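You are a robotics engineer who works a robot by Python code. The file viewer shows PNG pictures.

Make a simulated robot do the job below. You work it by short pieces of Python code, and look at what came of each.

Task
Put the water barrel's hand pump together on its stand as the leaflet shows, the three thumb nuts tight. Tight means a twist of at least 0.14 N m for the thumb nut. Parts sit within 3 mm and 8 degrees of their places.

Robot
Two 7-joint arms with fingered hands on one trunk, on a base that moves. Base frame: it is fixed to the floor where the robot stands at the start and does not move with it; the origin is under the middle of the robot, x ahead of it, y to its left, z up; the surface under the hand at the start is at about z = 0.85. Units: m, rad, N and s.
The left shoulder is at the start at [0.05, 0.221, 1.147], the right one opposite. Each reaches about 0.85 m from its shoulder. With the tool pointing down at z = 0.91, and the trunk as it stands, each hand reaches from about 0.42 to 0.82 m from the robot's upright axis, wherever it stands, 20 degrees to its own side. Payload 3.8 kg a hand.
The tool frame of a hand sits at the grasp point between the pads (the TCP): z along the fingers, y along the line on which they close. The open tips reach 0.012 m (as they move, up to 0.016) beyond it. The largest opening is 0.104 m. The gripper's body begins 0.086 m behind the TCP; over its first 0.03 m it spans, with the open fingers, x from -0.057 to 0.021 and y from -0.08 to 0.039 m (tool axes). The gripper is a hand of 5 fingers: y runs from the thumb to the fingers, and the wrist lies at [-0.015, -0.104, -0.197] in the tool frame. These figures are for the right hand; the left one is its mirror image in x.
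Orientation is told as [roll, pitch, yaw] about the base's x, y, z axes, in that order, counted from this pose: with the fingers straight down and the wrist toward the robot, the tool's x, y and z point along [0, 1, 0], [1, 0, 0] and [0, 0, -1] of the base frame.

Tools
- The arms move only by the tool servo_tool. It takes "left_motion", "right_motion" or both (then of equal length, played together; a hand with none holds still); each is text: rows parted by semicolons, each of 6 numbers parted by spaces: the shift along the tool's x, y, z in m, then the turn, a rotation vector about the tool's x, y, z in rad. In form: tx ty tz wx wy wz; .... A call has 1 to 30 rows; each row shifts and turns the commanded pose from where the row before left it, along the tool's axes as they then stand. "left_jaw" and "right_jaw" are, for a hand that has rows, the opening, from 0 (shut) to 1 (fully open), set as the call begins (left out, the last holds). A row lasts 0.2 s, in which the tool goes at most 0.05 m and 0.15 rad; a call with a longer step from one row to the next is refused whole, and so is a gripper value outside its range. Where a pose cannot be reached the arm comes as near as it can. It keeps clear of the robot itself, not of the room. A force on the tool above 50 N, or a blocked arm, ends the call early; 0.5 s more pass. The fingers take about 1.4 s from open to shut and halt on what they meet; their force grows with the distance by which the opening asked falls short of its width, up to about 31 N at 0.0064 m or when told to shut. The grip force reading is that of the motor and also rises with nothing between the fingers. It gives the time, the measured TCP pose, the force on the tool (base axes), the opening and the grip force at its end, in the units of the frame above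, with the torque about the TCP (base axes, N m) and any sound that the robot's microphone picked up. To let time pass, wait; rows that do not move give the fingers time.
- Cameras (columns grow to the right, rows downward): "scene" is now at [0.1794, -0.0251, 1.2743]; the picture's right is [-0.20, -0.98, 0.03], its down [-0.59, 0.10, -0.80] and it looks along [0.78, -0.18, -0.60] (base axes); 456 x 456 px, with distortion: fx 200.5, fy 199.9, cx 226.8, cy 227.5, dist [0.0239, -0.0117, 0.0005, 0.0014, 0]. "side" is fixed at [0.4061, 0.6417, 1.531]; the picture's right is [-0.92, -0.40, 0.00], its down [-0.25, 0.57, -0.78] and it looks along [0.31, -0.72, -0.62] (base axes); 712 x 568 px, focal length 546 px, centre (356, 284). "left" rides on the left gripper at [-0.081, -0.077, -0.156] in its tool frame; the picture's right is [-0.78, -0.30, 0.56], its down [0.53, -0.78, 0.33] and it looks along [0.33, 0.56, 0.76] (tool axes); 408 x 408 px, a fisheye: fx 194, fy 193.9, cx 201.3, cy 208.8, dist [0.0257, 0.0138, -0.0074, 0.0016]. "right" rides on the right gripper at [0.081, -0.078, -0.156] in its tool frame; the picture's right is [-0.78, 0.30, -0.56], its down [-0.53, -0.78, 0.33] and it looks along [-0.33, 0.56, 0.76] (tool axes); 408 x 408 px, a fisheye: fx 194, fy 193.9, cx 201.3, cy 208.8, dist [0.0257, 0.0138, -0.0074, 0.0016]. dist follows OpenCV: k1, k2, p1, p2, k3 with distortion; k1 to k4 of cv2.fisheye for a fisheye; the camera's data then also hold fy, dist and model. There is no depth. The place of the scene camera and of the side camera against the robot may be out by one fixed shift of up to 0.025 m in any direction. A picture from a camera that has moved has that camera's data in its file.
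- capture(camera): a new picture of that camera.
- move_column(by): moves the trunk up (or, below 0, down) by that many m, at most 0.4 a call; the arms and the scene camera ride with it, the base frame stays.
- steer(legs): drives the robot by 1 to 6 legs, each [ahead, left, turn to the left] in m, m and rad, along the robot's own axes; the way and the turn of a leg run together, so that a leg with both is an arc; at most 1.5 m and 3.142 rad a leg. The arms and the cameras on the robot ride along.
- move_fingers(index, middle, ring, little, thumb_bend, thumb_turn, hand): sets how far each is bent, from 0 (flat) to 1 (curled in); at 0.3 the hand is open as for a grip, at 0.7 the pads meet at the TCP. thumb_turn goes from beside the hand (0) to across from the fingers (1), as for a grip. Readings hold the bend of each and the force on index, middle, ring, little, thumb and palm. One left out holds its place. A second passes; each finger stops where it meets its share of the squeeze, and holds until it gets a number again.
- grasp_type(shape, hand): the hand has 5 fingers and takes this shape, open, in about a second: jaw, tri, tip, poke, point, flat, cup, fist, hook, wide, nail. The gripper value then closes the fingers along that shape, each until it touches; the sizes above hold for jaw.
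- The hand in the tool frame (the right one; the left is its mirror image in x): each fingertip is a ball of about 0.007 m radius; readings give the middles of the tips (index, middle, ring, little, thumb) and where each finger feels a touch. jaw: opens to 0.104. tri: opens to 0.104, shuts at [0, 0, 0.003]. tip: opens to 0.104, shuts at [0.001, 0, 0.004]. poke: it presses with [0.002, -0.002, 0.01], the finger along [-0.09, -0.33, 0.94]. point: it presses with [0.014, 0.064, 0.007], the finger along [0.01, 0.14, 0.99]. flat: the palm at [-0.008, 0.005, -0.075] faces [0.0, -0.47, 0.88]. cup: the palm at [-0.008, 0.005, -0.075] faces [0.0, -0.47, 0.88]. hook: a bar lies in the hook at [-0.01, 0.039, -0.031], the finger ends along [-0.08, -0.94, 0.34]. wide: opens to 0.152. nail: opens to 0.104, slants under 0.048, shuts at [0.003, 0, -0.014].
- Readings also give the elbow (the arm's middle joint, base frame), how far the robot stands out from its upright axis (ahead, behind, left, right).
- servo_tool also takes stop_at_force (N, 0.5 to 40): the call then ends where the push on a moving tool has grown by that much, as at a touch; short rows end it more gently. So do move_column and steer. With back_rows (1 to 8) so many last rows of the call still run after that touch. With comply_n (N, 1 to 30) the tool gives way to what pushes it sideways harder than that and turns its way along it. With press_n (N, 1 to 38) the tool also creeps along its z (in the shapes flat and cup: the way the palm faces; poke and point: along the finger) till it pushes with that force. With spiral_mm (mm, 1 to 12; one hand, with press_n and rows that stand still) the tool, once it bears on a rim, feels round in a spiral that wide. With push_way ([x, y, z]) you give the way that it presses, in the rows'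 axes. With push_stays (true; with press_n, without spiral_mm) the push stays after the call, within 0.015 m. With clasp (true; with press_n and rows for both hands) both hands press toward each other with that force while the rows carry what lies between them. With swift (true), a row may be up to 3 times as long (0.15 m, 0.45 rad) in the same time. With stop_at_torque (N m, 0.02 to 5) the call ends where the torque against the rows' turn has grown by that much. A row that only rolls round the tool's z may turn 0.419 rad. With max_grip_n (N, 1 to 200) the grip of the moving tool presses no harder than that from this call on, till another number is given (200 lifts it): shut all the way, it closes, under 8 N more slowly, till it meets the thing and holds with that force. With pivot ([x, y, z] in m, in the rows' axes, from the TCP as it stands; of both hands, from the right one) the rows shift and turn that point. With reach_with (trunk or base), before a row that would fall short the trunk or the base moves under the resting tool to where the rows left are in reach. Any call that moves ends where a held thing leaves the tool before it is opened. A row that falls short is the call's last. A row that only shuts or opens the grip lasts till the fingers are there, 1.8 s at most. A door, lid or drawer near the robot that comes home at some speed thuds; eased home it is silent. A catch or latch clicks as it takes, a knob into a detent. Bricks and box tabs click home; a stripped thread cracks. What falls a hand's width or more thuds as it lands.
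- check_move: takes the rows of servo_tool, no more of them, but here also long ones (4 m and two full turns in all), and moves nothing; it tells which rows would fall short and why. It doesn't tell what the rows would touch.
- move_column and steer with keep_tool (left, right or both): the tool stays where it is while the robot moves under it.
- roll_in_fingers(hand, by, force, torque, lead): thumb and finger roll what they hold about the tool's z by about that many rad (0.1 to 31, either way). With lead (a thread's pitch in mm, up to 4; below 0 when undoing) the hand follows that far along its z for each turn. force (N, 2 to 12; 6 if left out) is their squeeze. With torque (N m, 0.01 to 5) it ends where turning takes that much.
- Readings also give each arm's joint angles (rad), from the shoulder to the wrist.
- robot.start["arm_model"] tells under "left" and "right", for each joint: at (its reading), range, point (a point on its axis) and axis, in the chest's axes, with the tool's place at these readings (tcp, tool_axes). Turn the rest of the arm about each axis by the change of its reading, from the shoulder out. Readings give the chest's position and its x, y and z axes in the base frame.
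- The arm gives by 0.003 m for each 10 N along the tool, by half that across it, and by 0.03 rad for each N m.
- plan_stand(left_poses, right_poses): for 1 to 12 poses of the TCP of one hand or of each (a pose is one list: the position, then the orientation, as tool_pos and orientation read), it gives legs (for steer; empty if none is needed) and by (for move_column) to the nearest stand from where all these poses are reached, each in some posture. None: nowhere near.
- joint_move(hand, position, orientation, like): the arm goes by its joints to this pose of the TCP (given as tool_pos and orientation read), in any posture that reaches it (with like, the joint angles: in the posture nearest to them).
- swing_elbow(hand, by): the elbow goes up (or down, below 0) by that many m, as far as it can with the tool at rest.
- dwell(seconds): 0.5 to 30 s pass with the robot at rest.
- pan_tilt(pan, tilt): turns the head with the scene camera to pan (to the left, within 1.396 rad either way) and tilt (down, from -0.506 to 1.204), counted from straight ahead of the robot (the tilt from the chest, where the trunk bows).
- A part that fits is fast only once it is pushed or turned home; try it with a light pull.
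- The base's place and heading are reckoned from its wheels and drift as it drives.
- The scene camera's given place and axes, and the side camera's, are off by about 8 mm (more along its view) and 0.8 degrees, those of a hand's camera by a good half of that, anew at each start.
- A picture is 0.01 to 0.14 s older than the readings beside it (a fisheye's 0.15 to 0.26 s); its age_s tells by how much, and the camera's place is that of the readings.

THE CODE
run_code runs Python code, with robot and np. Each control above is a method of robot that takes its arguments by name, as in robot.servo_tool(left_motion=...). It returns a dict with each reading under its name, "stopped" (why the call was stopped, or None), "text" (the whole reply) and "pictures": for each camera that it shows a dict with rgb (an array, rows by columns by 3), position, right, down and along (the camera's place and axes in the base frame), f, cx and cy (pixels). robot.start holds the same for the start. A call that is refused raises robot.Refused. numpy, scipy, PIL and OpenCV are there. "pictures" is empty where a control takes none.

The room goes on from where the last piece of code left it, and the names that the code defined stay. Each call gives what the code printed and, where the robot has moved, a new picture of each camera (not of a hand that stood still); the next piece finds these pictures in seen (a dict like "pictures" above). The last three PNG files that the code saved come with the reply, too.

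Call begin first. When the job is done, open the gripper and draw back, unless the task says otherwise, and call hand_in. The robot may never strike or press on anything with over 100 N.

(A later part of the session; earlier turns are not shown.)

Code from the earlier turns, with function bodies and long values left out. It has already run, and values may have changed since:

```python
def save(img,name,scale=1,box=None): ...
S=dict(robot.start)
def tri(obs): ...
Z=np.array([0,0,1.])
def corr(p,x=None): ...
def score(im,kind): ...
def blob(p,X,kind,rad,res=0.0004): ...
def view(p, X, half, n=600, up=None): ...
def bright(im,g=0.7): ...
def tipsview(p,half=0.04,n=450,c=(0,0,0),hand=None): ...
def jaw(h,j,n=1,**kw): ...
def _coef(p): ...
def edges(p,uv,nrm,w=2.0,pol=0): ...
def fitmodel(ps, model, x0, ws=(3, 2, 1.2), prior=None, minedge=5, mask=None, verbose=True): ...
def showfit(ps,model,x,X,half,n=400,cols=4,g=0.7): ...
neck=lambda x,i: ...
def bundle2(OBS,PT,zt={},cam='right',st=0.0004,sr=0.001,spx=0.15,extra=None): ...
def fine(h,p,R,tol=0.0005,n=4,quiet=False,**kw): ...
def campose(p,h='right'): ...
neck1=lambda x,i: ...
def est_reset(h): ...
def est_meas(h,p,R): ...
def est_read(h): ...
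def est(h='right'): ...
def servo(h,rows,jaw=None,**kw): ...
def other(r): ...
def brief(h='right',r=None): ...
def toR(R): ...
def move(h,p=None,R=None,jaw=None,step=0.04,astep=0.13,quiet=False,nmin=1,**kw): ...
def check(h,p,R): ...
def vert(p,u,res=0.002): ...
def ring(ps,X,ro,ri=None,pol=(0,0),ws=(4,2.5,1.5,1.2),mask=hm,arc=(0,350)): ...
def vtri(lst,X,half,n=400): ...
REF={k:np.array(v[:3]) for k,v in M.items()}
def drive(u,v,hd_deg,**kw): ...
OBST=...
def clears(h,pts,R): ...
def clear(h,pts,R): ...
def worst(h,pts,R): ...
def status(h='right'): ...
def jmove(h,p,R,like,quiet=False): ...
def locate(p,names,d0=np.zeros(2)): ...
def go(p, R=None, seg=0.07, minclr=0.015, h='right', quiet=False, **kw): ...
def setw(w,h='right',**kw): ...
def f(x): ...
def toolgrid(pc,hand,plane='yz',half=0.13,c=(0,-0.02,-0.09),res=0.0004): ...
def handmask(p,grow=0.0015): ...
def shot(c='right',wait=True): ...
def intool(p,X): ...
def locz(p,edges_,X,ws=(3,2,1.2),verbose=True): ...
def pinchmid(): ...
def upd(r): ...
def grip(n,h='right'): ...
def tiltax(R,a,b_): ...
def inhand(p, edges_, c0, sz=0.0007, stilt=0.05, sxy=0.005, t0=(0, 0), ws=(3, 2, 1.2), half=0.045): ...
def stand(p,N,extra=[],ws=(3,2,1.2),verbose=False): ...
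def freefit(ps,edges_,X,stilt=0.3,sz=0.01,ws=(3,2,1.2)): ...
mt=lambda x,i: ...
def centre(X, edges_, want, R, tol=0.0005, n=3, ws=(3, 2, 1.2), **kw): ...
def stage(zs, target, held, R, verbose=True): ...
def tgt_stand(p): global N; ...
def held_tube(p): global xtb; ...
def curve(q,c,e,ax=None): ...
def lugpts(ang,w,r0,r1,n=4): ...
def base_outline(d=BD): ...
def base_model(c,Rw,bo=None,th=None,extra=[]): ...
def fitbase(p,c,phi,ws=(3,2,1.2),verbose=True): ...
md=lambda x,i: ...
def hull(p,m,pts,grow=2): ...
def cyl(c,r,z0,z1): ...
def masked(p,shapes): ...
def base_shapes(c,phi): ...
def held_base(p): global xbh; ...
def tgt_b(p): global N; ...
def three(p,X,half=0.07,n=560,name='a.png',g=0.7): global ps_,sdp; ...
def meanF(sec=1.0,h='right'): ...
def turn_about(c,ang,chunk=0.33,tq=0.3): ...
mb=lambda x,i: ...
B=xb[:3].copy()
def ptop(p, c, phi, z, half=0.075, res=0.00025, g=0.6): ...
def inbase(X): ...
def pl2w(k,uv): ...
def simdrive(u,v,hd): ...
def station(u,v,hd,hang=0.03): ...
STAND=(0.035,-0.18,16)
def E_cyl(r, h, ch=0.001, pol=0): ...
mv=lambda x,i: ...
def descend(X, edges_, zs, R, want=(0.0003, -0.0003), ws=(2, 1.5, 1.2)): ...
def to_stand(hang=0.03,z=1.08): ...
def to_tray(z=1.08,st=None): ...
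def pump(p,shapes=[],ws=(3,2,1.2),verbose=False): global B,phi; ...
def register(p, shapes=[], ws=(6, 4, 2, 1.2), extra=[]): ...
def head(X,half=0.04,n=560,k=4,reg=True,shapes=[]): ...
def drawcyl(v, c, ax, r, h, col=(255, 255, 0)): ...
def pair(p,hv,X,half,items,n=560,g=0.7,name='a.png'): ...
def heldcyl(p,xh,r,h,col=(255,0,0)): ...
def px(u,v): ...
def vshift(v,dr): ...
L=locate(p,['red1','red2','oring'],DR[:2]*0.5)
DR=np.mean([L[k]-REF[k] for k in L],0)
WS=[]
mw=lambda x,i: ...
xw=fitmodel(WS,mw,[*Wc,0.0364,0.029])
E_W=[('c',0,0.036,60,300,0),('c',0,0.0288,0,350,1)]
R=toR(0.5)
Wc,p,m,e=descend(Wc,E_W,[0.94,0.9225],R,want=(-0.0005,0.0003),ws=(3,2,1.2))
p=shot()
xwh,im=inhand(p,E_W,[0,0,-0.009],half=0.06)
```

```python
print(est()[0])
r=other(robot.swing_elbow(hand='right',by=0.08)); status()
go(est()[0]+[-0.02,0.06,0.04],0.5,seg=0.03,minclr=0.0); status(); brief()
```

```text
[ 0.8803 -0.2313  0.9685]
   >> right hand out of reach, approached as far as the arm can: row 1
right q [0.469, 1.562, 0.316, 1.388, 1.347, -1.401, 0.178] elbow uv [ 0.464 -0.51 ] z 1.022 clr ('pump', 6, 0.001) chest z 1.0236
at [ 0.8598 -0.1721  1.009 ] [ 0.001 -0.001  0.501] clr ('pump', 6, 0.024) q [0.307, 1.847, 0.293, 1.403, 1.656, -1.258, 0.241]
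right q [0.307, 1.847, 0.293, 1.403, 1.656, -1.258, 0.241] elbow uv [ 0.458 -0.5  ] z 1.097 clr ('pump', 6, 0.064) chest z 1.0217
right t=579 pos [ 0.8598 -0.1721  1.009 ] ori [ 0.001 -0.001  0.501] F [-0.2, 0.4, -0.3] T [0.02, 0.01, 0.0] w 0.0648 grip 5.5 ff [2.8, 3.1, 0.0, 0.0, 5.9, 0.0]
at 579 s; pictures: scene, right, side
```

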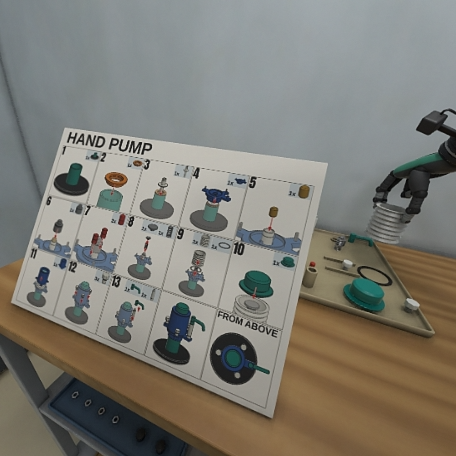

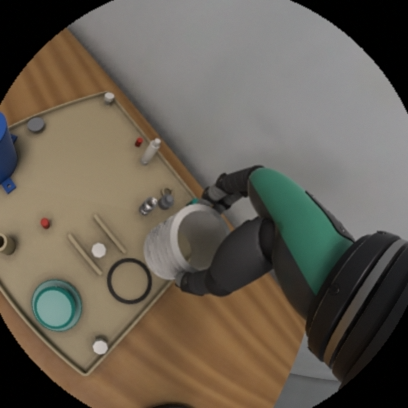

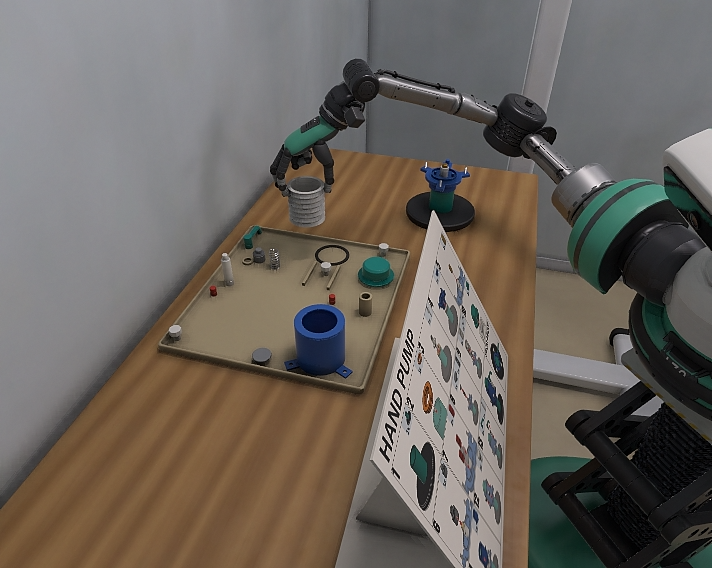

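```python
go([0.80,-0.10,1.08],0.7,seg=0.04); station(*STAND,hang=0.07)
go([0.80,-0.335,1.08],0.3); go([0.80,-0.335,0.96],0.3); status()
R=toR(0.3); move('right',[0.80,-0.335,0.932],R,step=0.01,stop_at_force=2.5); status()
r=move('right',[0.80,-0.335,0.912],R,step=0.002,stop_at_force=2); p=shot(); print('tcp',p['tcp'])
Wp=p['tcp']+p['R']@xwh[:3]
setw(0.088,n=2); servo('right',[[0,0,-0.012,0,0,0]]*4,stop_at_force=4)
p=shot(); Wp,m=locz(p,E_W,Wp); print(Wp); OBST['bellows']=(Wp[:2].copy(),0.037,0.93)
save(showfit([p],m,Wp[:2],Wp-[0,0,0.03],0.08,500),'a.png')
```

```text
at [ 0.8011 -0.101   1.079 ] [0.004 0.002 0.697] clr ('pump', 6, 0.081) q [0.19, 2.037, 0.463, 1.408, 1.89, -1.295, 0.185]
sim ('pump', 6, 0.116) tcp ends [ 0.7667 -0.3881  1.0777] nearest pump 0.121
base [ 0.0369 -0.1831] 16.55284720624314 None [0.621, 0.371, 0.68, 0.549]
right q [0.19, 2.035, 0.461, 1.408, 1.89, -1.295, 0.187] elbow uv [ 0.307 -0.598] z 1.149 clr ('pole', 6, 0.168) chest z 1.0229
at [ 0.8001 -0.3365  1.0797] [0.004 0.    0.303] clr ('table', 0, 0.188) q [-0.009, 2.18, 0.538, 1.285, 1.986, -1.213, 0.192]
at [ 0.796  -0.3375  0.9594] [-0.003  0.002  0.296] clr ('pump', 16, 0.087) q [0.014, 1.997, 0.387, 1.573, 1.763, -1.014, 0.358]
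right q [0.014, 1.997, 0.387, 1.573, 1.763, -1.014, 0.358] elbow uv [ 0.33  -0.598] z 1.128 clr ('pump', 16, 0.087) chest z 1.0229
right t=589 pos [ 0.8015 -0.3339  0.9316] ori [-0.002  0.002  0.297] F [-0.5, 0.3, -0.3] T [-0.03, 0.01, -0.01] w 0.0648 grip 6.3 ff [2.7, 3.1, 0.1, 0.1, 5.9, 0.0]
right q [-0.037, 1.991, 0.375, 1.583, 1.74, -0.953, 0.375] elbow uv [ 0.335 -0.597] z 1.122 clr ('pump', 16, 0.063) chest z 1.0229
   >> stopped in row 10 (right hand): the force on the tool changed by as much as was asked; the commanded pose now lies on the row's line, as far along as the tool got
right t=592 pos [ 0.8005 -0.3346  0.9172] ori [-0.006  0.005  0.304] F [0.2, -0.5, -0.3] T [0.01, 0.02, -0.04] w 0.0648 grip 5.5 ff [3.1, 3.2, 0.0, 0.0, 5.7, 0.0]
tcp [ 0.8006 -0.335   0.9171]
fit [ 0.8014 -0.3377] n 54 med 0.14
[ 0.8014 -0.3377  0.9261]
at 598 s; pictures: scene, right, left, side, a.png
```

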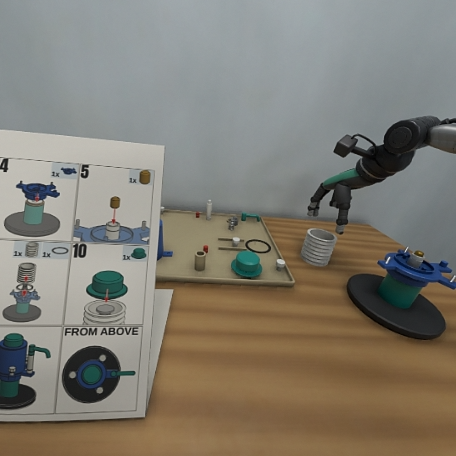

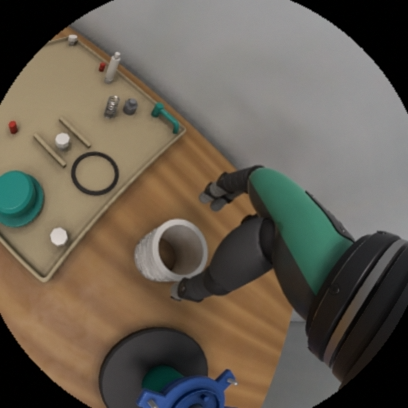

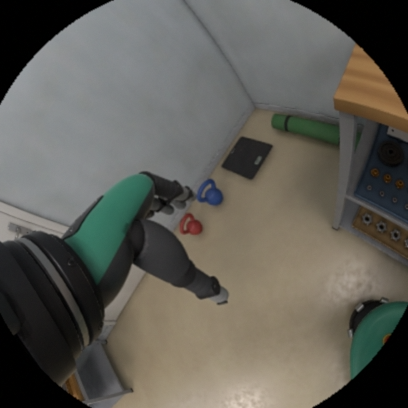

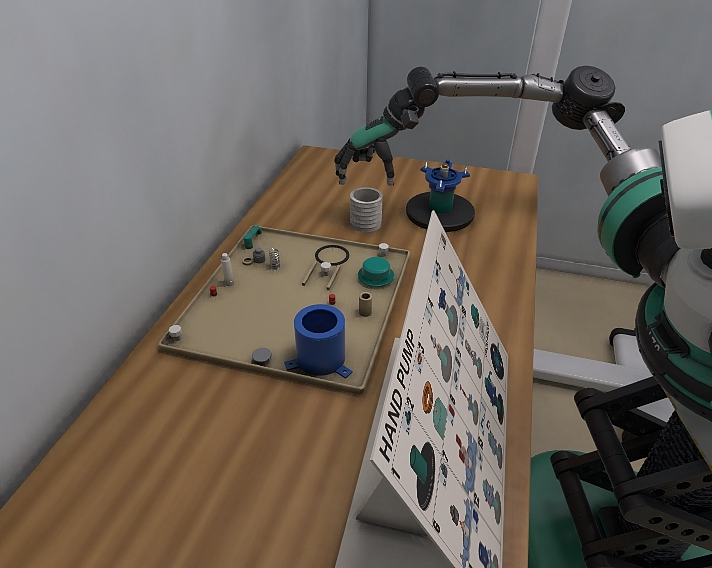

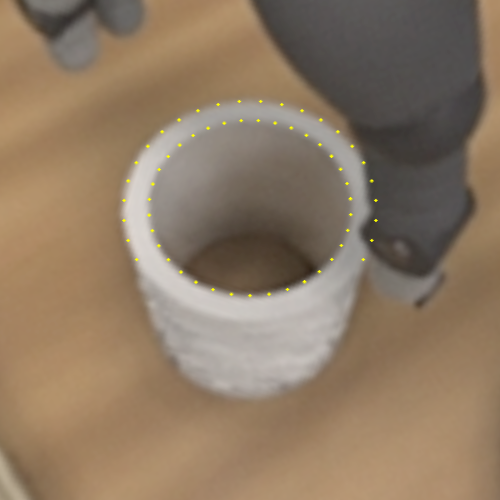

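```python
to_tray(); setw(0.04)
p=shot(); L=locate(p,['red1','red2','oring'],DR[:2]*0.5)
for k,X in L.items(): print(k,np.round((X-REF[k])*1000,1))
Cc=np.array([0.943,-0.109,0.884]); CS=[]
go([0.88,-0.08,1.02],0.8,seg=0.05)
for yaw,o in [(1.2,[-0.005,-0.03]),(0.75,[0.0,-0.02]),(0.25,[-0.01,-0.02])]:
    go(np.r_[Cc[:2]+o,0.935],yaw,seg=0.05,minclr=0.0); CS.append(shot())
X=np.array([0.925,-0.107,0.875])
save(np.hstack([bright(view(p,X,0.045,600)['rgb'],0.7) for p in CS]),'a.png')
```

```text
sim ('pump', 6, 0.102) tcp ends [ 0.7355 -0.0629  1.081 ] nearest pump 0.130
base [ 0.0458 -0.1917] 40.44518726319847 None [0.603, 0.383, 0.68, 0.553]
right q [0.253, 1.967, 0.529, 1.592, 1.911, -1.349, 0.162] elbow uv [ 0.461 -0.472] z 1.136 clr ('pump', 6, 0.103) chest z 1.0236
red2 [0.2 3.3 0. ]
at [ 0.8792 -0.0801  1.0192] [ 0.001 -0.003  0.797] clr ('wall', 19, 0.09) q [-0.148, 2.061, 0.553, 1.112, 2.03, -1.143, -0.124]
at [ 0.9383 -0.1381  0.9356] [0.001 0.001 1.2  ] clr ('wall', 19, 0.045) q [-0.81, 2.199, 0.845, 0.298, 2.546, -1.389, -1.065]
at [ 0.9424 -0.1298  0.9344] [0.003 0.001 0.755] clr ('wall', 19, 0.035) q [-0.408, 2.018, 0.585, 0.888, 2.152, -1.021, -0.346]
at [ 0.9336 -0.1279  0.9348] [-0.005 -0.006  0.253] clr ('wall', 19, 0.039) q [-0.176, 2.066, 0.312, 1.169, 1.768, -0.949, 0.489]
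at 618 s; pictures: scene, right, left, side, a.png
```

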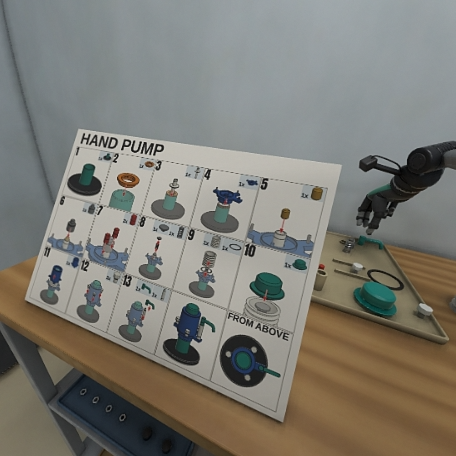

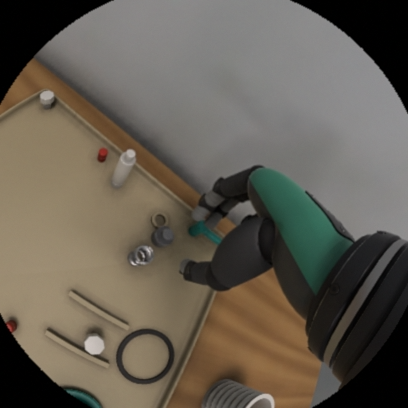

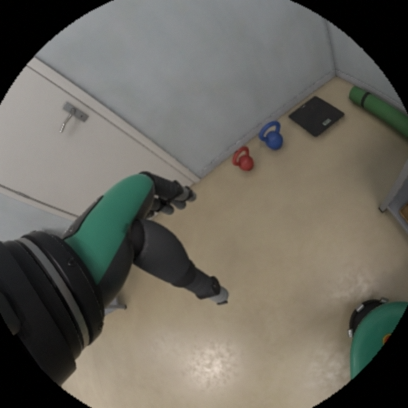

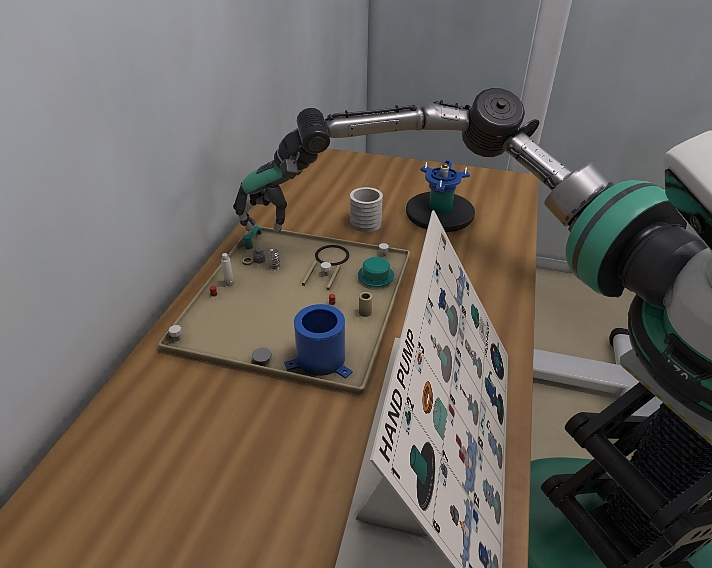

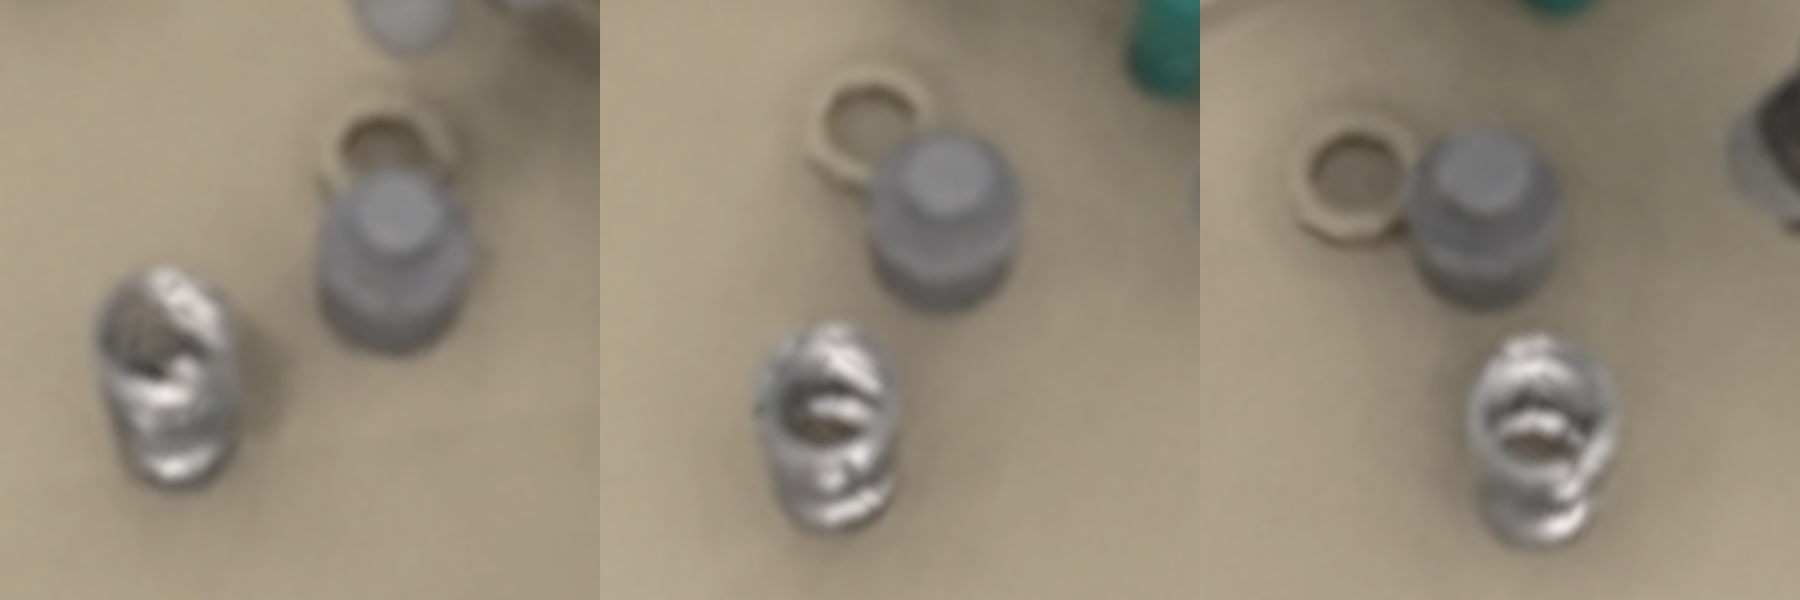

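```python
Xc,e=vtri(list(zip(CS,[(397,212),(347,177),(283,171)])),X,0.045,600); print(Xc,e)
def E_cap(rs,rb,hs,h): return [('c',0,rs,0,340,0,14),('c',-hs,rb,55,125,0,4),('c',-hs,rb,235,305,0,4),('c',-h,rb,-70,70,0,10),('s',-h+0.002,-hs-0.001,rb,1,0,4),('s',-h+0.002,-hs-0.001,rb,-1,0,4)]
mc=lambda x,i:[(x[:3],Z,E_cap(x[3],x[4],x[5],x[2]-0.857))]
xc=fitmodel(CS,mc,[*Xc,0.0062,0.0115,0.009],ws=(2,1.5,1.2),minedge=2)
Xs_,e=vtri(list(zip(CS,[(168,330),(229,395),(343,410)])),X,0.045,600); print(Xs_,e)
ms=lambda x,i:[(np.r_[x[:2],0.857+x[3]],Z,E_cyl(x[2],x[3],0.0005))]
xsp=fitmodel(CS,ms,[*Xs_[:2],0.0098,Xs_[2]-0.857],ws=(2,1.5,1.2),minedge=2)
save(showfit(CS,lambda x,i:mc(xc,i)+ms(xsp,i),xc,X,0.045,600),'a.png')
```

```text
[ 0.9424 -0.1106  0.8832] [array([-1.5, -1.1]), array([3., 2.]), array([-2. , -0.7])]
fit [ 0.9428 -0.1103  0.8828  0.0064  0.0119  0.0075] n 119 med 0.20
[ 0.9011 -0.1036  0.8943] [array([-5.6,  3.8]), array([3.5, 1.1]), array([-4. , -5.9])]
fit [ 0.901  -0.1027  0.0097  0.0321] n 73 med 0.34
at 618 s; pictures: a.png
```

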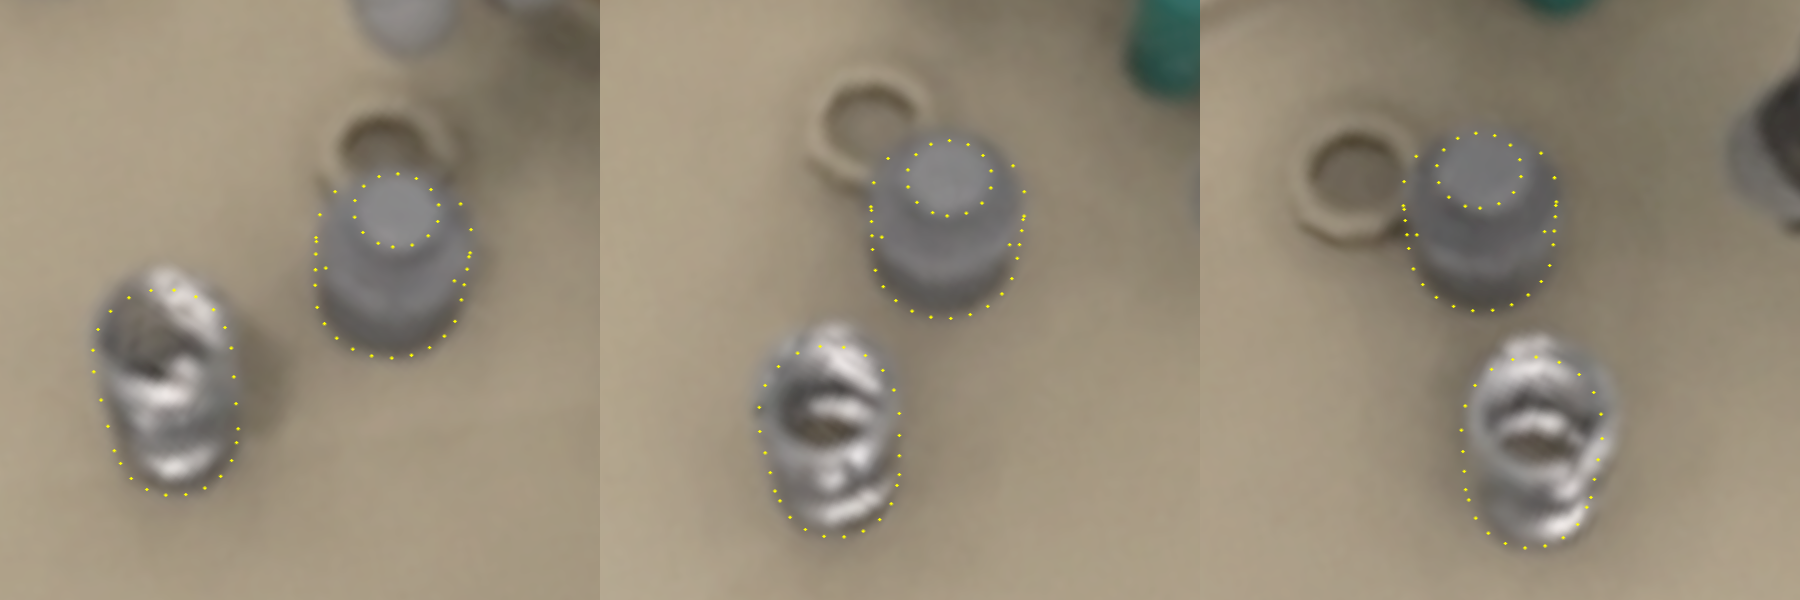

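```python
Cc=xc[:3].copy(); E_C=E_cap(0.0064,0.0119,0.008,0.0258); SPR=np.r_[xsp[:2],0.897]; REF['spring']=SPR-np.r_[L['red2'][:2]-REF['red2'][:2],0]
R=toR(0.8); setw(0.033); want=(-0.0003,0.0008)
go(np.r_[Cc[:2],0.93]-R@np.r_[want,0],R,minclr=0.0); move('right',np.r_[est()[0][:2],0.905],R,step=0.01,stop_at_force=2.5)
Cc,p,m,e=descend(Cc,E_C,[0.89,0.881,0.873],R,want=want); im1=showfit([p],m,Cc[:2],Cc,0.035,600); print(S['right_finger forces'])
if np.hypot(*e)<0.0015 and p['tcp'][2]<0.8745:
    zrel=intool(p,Cc)[2]; grip(6); servo('right',[[0,0,-0.006,0,0,0]]*4); p=shot(); brief()
    xch,im=inhand(p,E_C,[0,0.001,zrel],sz=0.0004,stilt=0.05,ws=(2,1.5,1.2),half=0.035); im1=np.hstack([im1,im])
save(im1,'a.png')
```

```text
at [ 0.9417 -0.1103  0.9293] [-0.001  0.002  0.797] clr ('wall', 19, 0.033) q [-0.483, 2.053, 0.635, 0.859, 2.187, -1.016, -0.38]
right t=622 pos [ 0.9414 -0.11    0.9043] ori [0.003 0.001 0.801] F [-0.1, -0.2, 0.6] T [-0.01, -0.01, 0.02] w 0.0347 grip 0.0 ff [0.0, 0.1, 0.0, 0.0, 0.1, 0.0]
  z 0.9041 off mm [-1.5 -0.2]
  z 0.8906 off mm [1.9 1. ]
  z 0.8815 off mm [-0.4 -0.3]
  z 0.8735 off mm [-0.5 -0. ]
[0.0, 0.0, 0.1, 0.0, 0.0, 0.0]
grip w 0.0181 [2.4, 2.9, 0.0, 0.0, 5.1, 0.1] F [0.4, 0.0, -0.5] touch [[0.0053, 0.0102, 0.0033], [-0.0063, 0.0106, 0.0033], None, None, [-0.0003, -0.0122, 0.0025]] tips [[0.0097, 0.0139, 0.0033], [-0.0092, 0.0155, 0.0038], [-0.0009, -0.0167, 0.0031]]
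right t=631 pos [ 0.9419 -0.1109  0.8975] ori [-0.005  0.003  0.801] F [-0.2, 0.5, -0.1] T [-0.01, -0.01, -0.02] w 0.0180 grip 5.9 ff [2.3, 2.7, 0.1, 0.0, 5.0, 0.1]
fit [-0.0015  0.0011 -0.0094  0.0065  0.0148] n 17 med 0.14
at 631 s; pictures: scene, right, side, a.png
```

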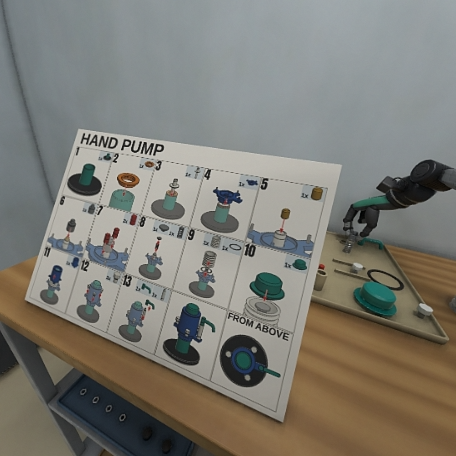

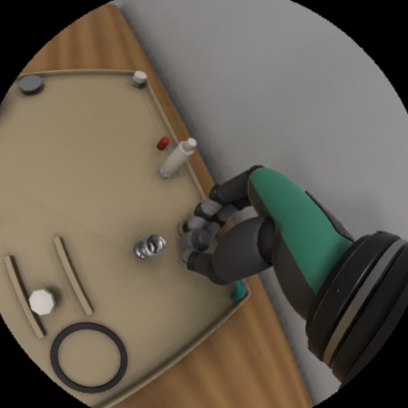

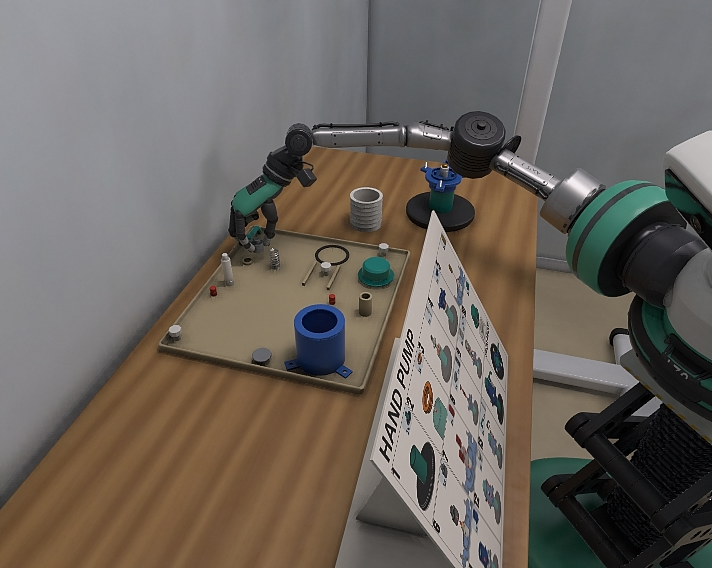

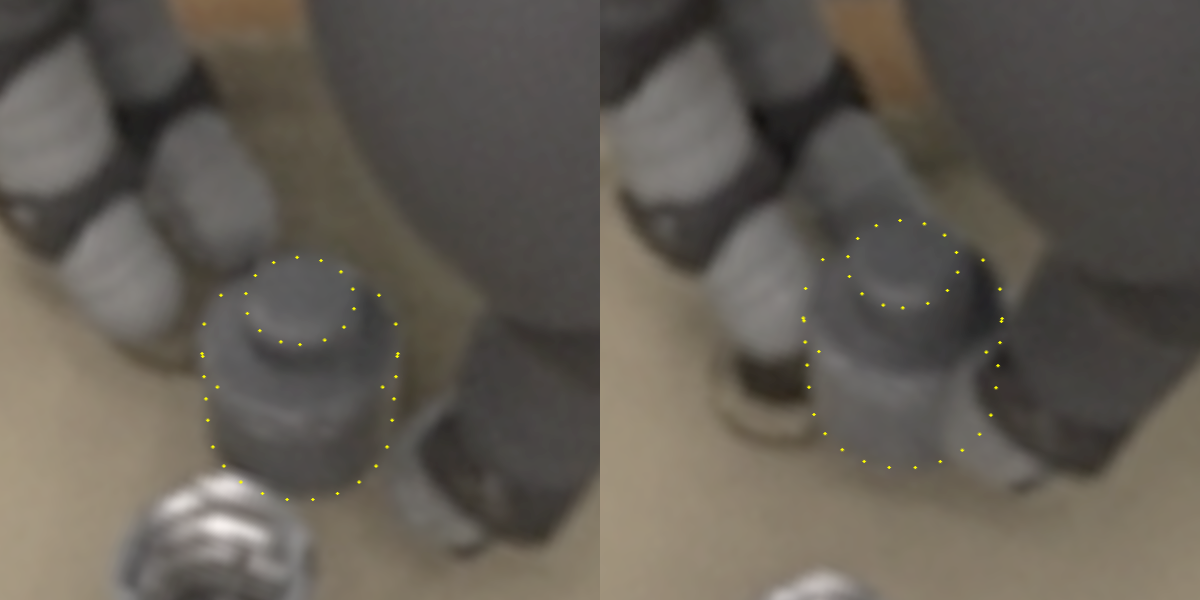

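```python
to_stand(); p=shot(); pump(p,ws=(6,4,2,1.2),verbose=True)
R=toR(1.45); go(np.r_[B[:2],1.04],R); p=shot(); pump(p)
def held_c(p):
    global xch
    xch,im=inhand(p,E_C,np.r_[xch[:2],-0.0094],sz=0.0002,stilt=0.02,ws=(2,1.5,1.2)); return xch[:3]+[0,0,0.0258]
p,e=stage([1.012,1.001],lambda p:pump(p),held_c,R)
X=B+[0,0,0.035]; hv=head(X,0.035)
pair(p,hv,X,0.035,[(np.r_[B[:2],0.9735],Z,0.0092,0.021,(255,255,0)),heldcyl(p,xch+[0,0,0.008,0,0],0.0119,0.0178)])
```

```text
sim ('pump', 6, 0.081) tcp ends [ 0.7193 -0.3572  1.0797] nearest pump 0.107
base [ 0.0334 -0.1768] 16.724734544782386 None [0.574, 0.369, 0.679, 0.559]
right q [0.255, 1.883, 0.578, 1.574, 1.841, -1.414, 0.133] elbow uv [ 0.301 -0.614] z 1.114 clr ('pole', 6, 0.155) chest z 1.0232
fit [ 0.6622 -0.4484  4.8645] n 69 med 0.27
at [ 0.6619 -0.4497  1.0406] [-0.003  0.001  1.451] clr ('pole', 10, 0.138) q [0.304, 1.667, 0.607, 1.309, 2.149, -1.871, -0.97]
fit [-0.0013  0.0004 -0.0094  0.0421  0.0004] n 19 med 0.08
  z 1.0407 err mm [-2.1  0.4] tool [2.2 0.1]
fit [-0.0015  0.0007 -0.0094  0.0049 -0.0171] n 16 med 0.12
  z 1.0121 err mm [-0.4 -0.1] tool [ 0.4 -0.1]
fit [-0.0018  0.0005 -0.0094 -0.0004 -0.0045] n 16 med 0.15
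  z 1.0021 err mm [ 0.3 -0.7] tool [-0.4 -0.6]
at 654 s; pictures: scene, right, left, side, a.png
```

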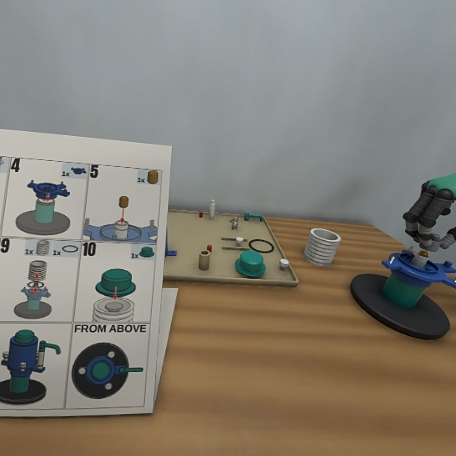

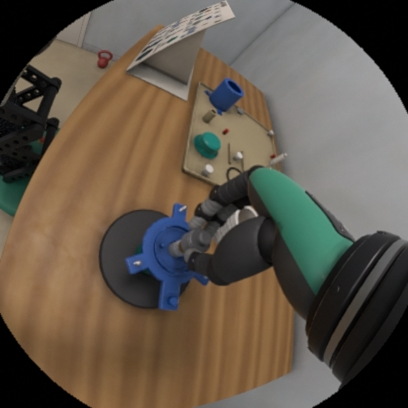

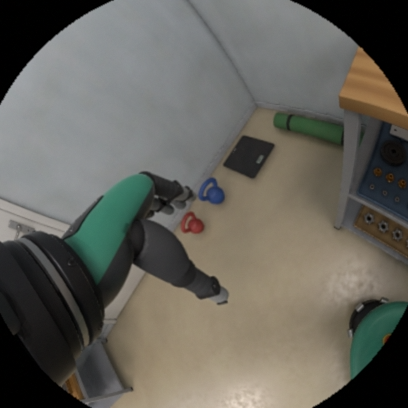

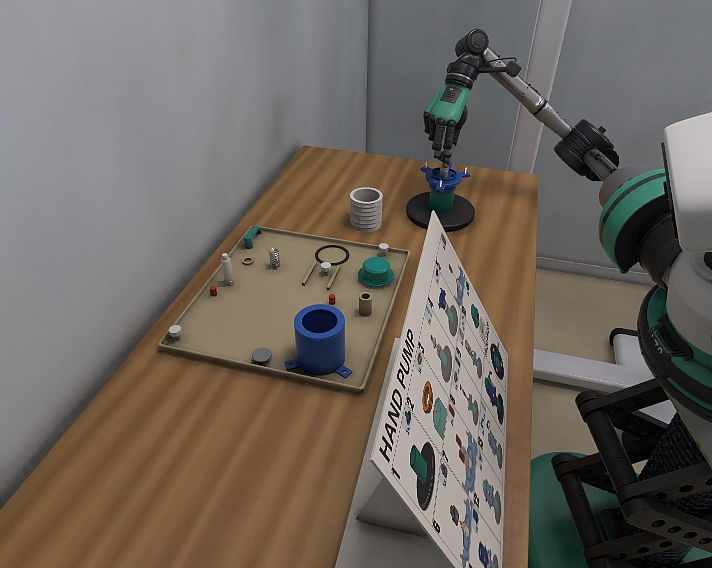

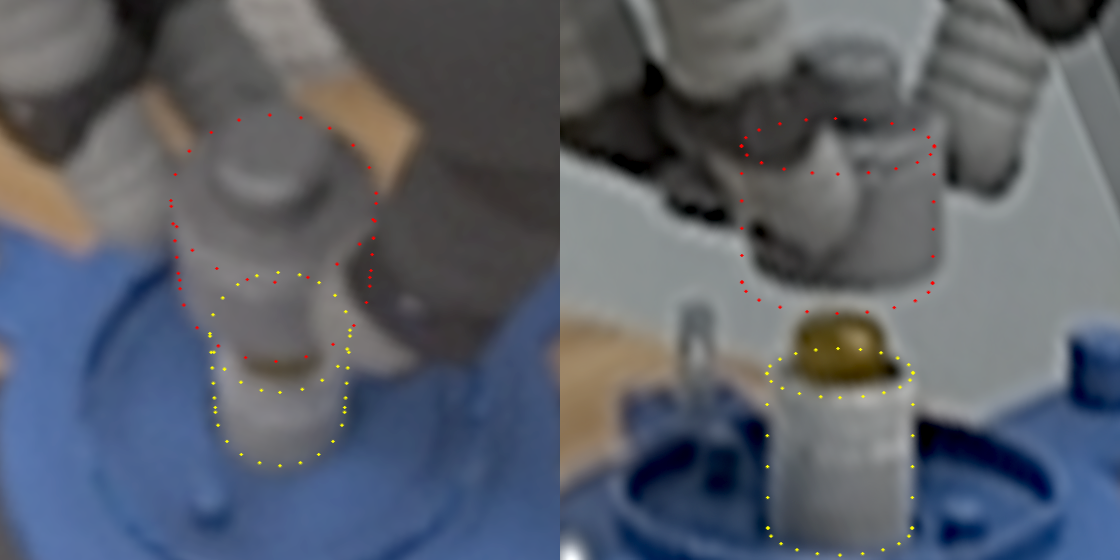

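```python
def nudge(p,hv,X,dh,dd):
    # sideways shift that moves the part by dh to the right in the hand view and dd to the right in the head view
    vh=view(p,X,0.01,10); A=np.array([vh['right'][:2],hv['right'][:2]]); return np.r_[np.linalg.solve(A,[dh,dd]),0]
t=est()[0]+nudge(p,hv,X,0.0005,-0.0009)
move('right',np.r_[t[:2],0.995],R,step=0.002,stop_at_force=2)
r=move('right',np.r_[t[:2],0.972],R,step=0.0015,stop_at_force=2.5); print(S.get('right_touch'))
p=shot(); X=B+[0,0,0.025]; hv=head(X,0.035); print(p['tcp']); meanF()
pair(p,hv,X,0.035,[(np.r_[B[:2],0.9735],Z,0.0092,0.021,(255,255,0))])
```

```text
right t=655 pos [ 0.6598 -0.4488  0.995 ] ori [-0.002 -0.     1.449] F [-0.1, 0.3, 0.6] T [0.0, -0.01, -0.04] w 0.0189 grip 6.1 ff [3.6, 2.7, 0.0, 0.0, 5.3, 0.0]
   >> heard: snap | stopped in row 14 (right hand): the force on the tool changed by as much as was asked; the commanded pose now lies on the row's line, as far along as the tool got
right t=658 pos [ 0.6595 -0.4472  0.9802] ori [-0.006 -0.001  1.447] F [-0.2, 0.2, 1.4] T [0.02, -0.05, 0.03] w 0.0188 grip 6.6 ff [3.5, 3.3, 0.0, 0.0, 6.0, 0.0]
[[0.0053, 0.0097, 0.0037], [-0.006, 0.0106, 0.003], None, None, [0.0004, -0.0115, 0.0019]]
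[ 0.6594 -0.4474  0.9799]
meanF [0.16, 0.51, 2.5] T [0.05, -0.04, -0.01] pos [0.6599, -0.4504, 0.9791]
at 666 s; pictures: scene, right, side, a.png
```

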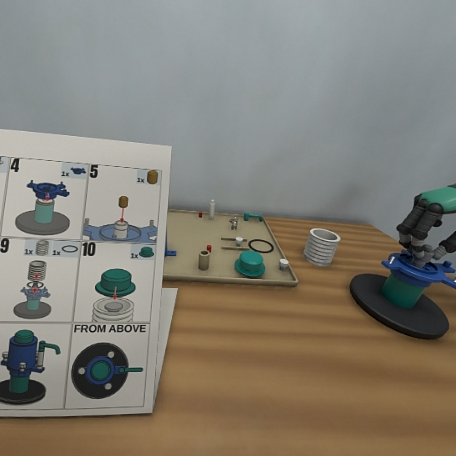

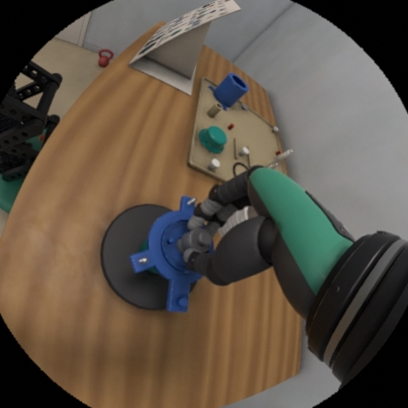

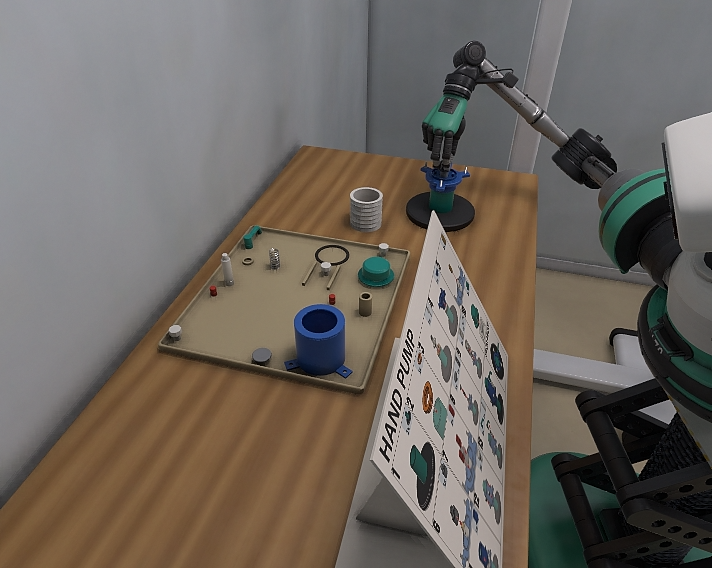

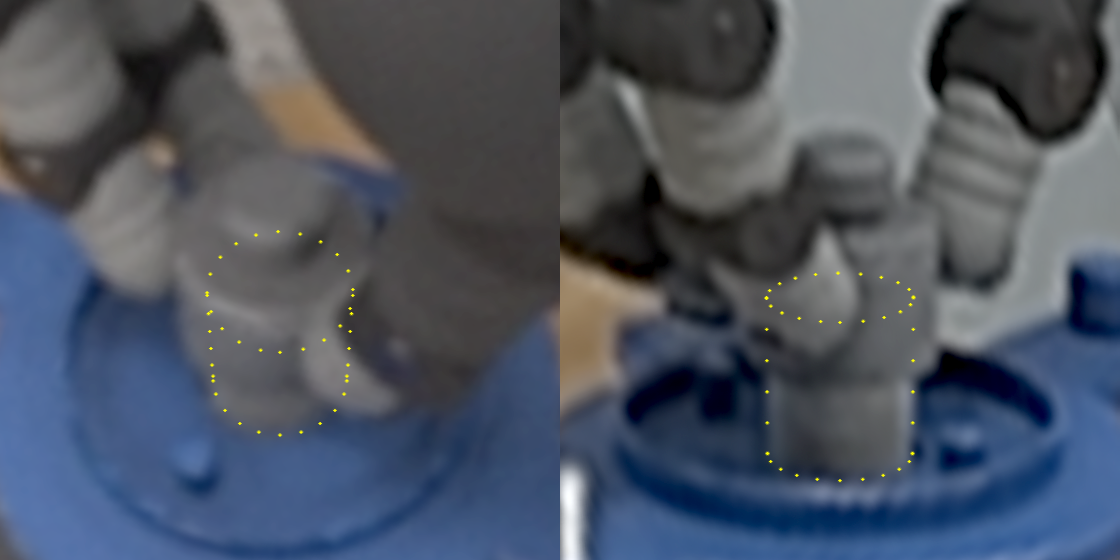

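```python
r=servo('right',[[0,0,0.0007,0,0,0]]*4,stop_at_force=3); brief()
servo('right',[[0,0,-0.001,0,0,0]]); setw(0.04,n=2); servo('right',[[0,0,-0.008,0,0,0]]*4,stop_at_force=3)
upd(robot.grasp_type(shape='tip',hand='right')); setw(0.05)
p=shot(); pump(p); PS=[p]; hv=head(X,0.035)
go(np.r_[B[:2],1.02]-toR(0.3)@np.array([0.015,0,0]),0.3); PS.append(shot())
mc=lambda x,i:[(x[:3],Z,E_C)]; xc2=fitmodel(PS,mc,[*B[:2],0.990],ws=(2.5,1.5,1.2),minedge=2); print(xc2-B)
pair(p,hv,X,0.035,[(xc2,Z,0.0064,0.008,(255,255,0)),(xc2-[0,0,0.008],Z,0.0119,0.0178,(255,255,0))])
save(showfit(PS,mc,xc2,X,0.04,560),'b.png')
```

```text
>> stopped in row 4 (right hand): the force on the tool changed by as much as was asked; the commanded pose now lies on the row's line, as far along as the tool got
right t=668 pos [ 0.6597 -0.4501  0.9789] ori [0.003 0.001 1.448] F [-0.3, -0.7, 2.4] T [0.01, 0.03, -0.02] w 0.0183 grip 5.7 ff [2.5, 3.3, 0.0, 0.0, 5.8, 0.0]
at [ 0.6655 -0.4638  1.0211] [-0.003 -0.     0.302] clr ('table', 6, 0.053) q [0.377, 1.29, 0.871, 1.829, 1.311, -1.887, 0.122]
fit [ 0.6609 -0.4499  0.9915] n 73 med 0.44
[ 0.0001 -0.0004  0.0407]
at 686 s; pictures: scene, right, side, a.png, b.png
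```

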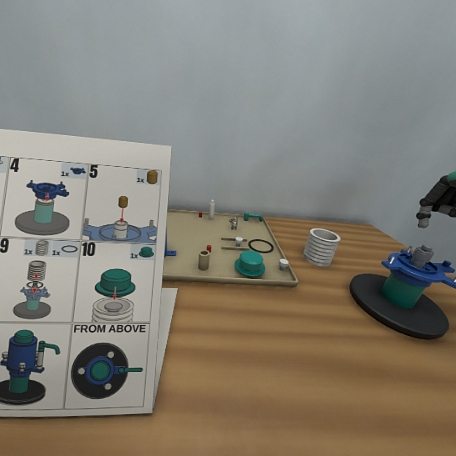

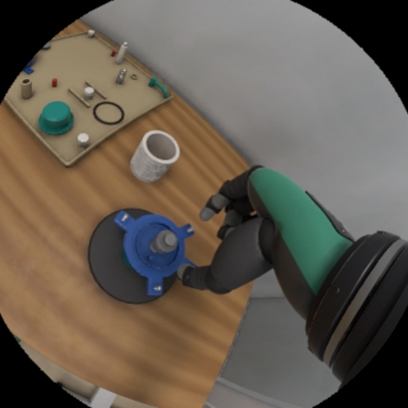

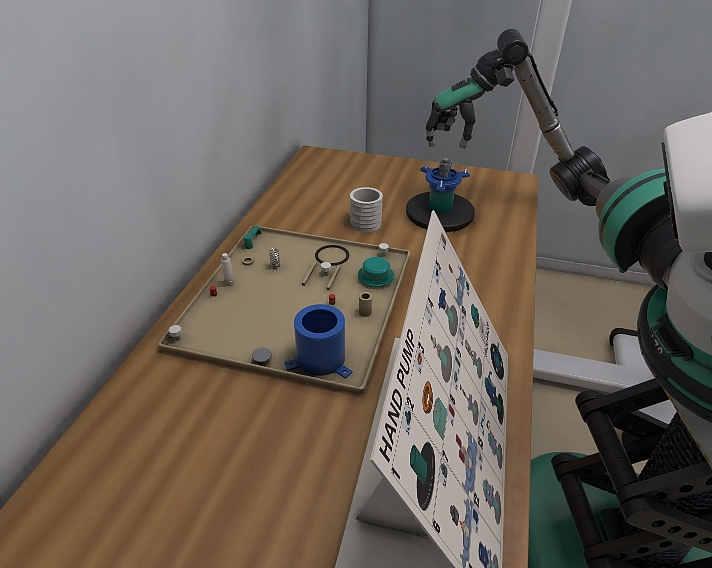

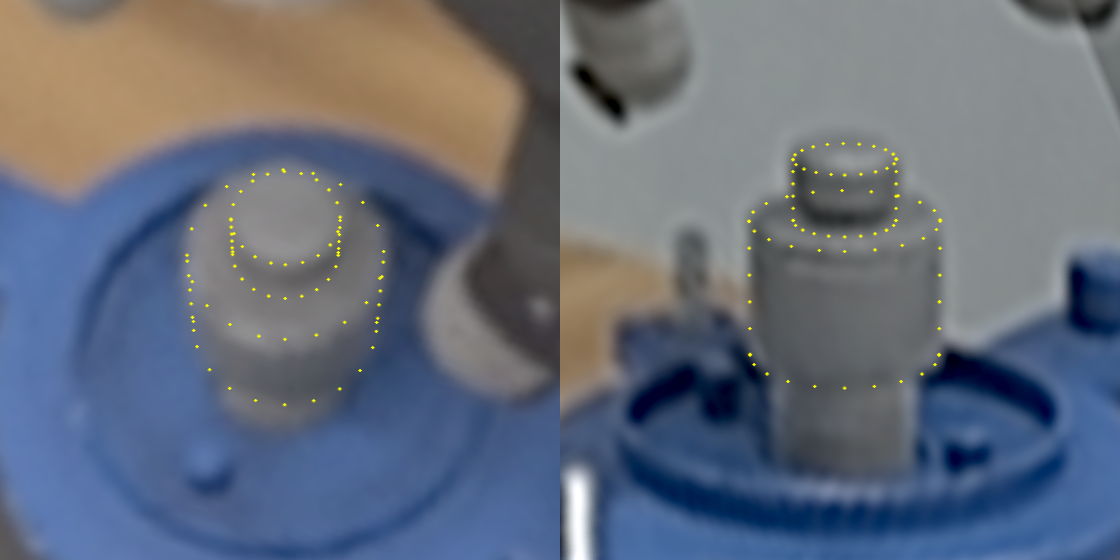

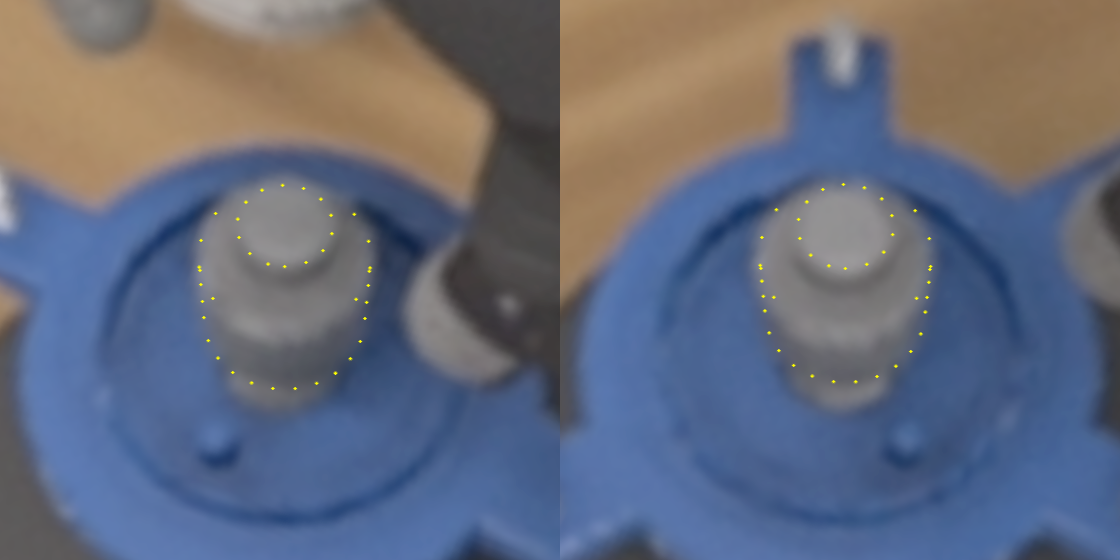

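```python
OBST['pump']=(B[:2].copy(),0.065,0.975); OBST['core']=(B[:2].copy(),0.013,0.993); OBST['holder']=(REF['flange'][:2],0.012,0.90); OBST['spring']=(REF['spring'][:2],0.01,0.898)
DR=np.r_[B[:2]-REF['neck'][:2],0]
go(np.r_[est()[0][:2],1.06],0.4); go([0.72,-0.25,1.04],0.8); setw(0.024)
Rd=REF['red2']+DR; RS=[]
go(Rd+[0,-0.03,0.11],1.0)
for yaw in (0.55,1.45):
    go(Rd+[0,0,0.045],yaw); RS.append(shot())
mv=lambda x,i:[(np.r_[x[:2],0.857+x[3]],Z,E_cyl(x[2],x[3]))]
uv=[blob(corr(p),Rd,'red',0.012) for p in RS]; 
X0=tri([(corr(p),u_) for p,u_ in zip(RS,uv)])[0] if all(u_ is not None for u_ in uv) else Rd; print(X0)
xr=fitmodel(RS,mv,[*X0[:2],0.006,0.02],ws=(3,2,1.2))
save(showfit(RS,mv,xr,X0,0.025,600),'a.png')
```

```text
at [ 0.6656 -0.464   1.0591] [-0.004  0.002  0.4  ] clr ('table', 6, 0.083) q [0.421, 1.421, 0.834, 1.709, 1.447, -1.873, 0.049]
at [ 0.7203 -0.2482  1.041 ] [0.001 0.003 0.802] clr ('table', 6, 0.107) q [-0.045, 1.998, 0.719, 1.607, 2.023, -1.215, -0.033]
at [ 0.7481 -0.0799  0.9835] [ 0.002 -0.004  1.003] clr ('board', 17, 0.081) q [-0.463, 2.396, 0.867, 1.4, 2.213, -0.934, -0.133]
at [ 0.7484 -0.0513  0.9174] [0.    0.006 0.547] clr ('board', 17, 0.05) q [-0.562, 2.442, 0.916, 1.557, 1.684, -0.908, 0.71]
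at [ 0.7489 -0.049   0.9175] [-0.005 -0.008  1.448] clr ('board', 17, 0.06) q [-0.873, 2.403, 1.267, 1.215, 2.217, -1.082, -0.648]
[ 0.7461 -0.049   0.8717]
fit [ 0.7465 -0.0489  0.0056  0.0194] n 52 med 0.19
at 703 s; pictures: scene, right, side, a.png
```

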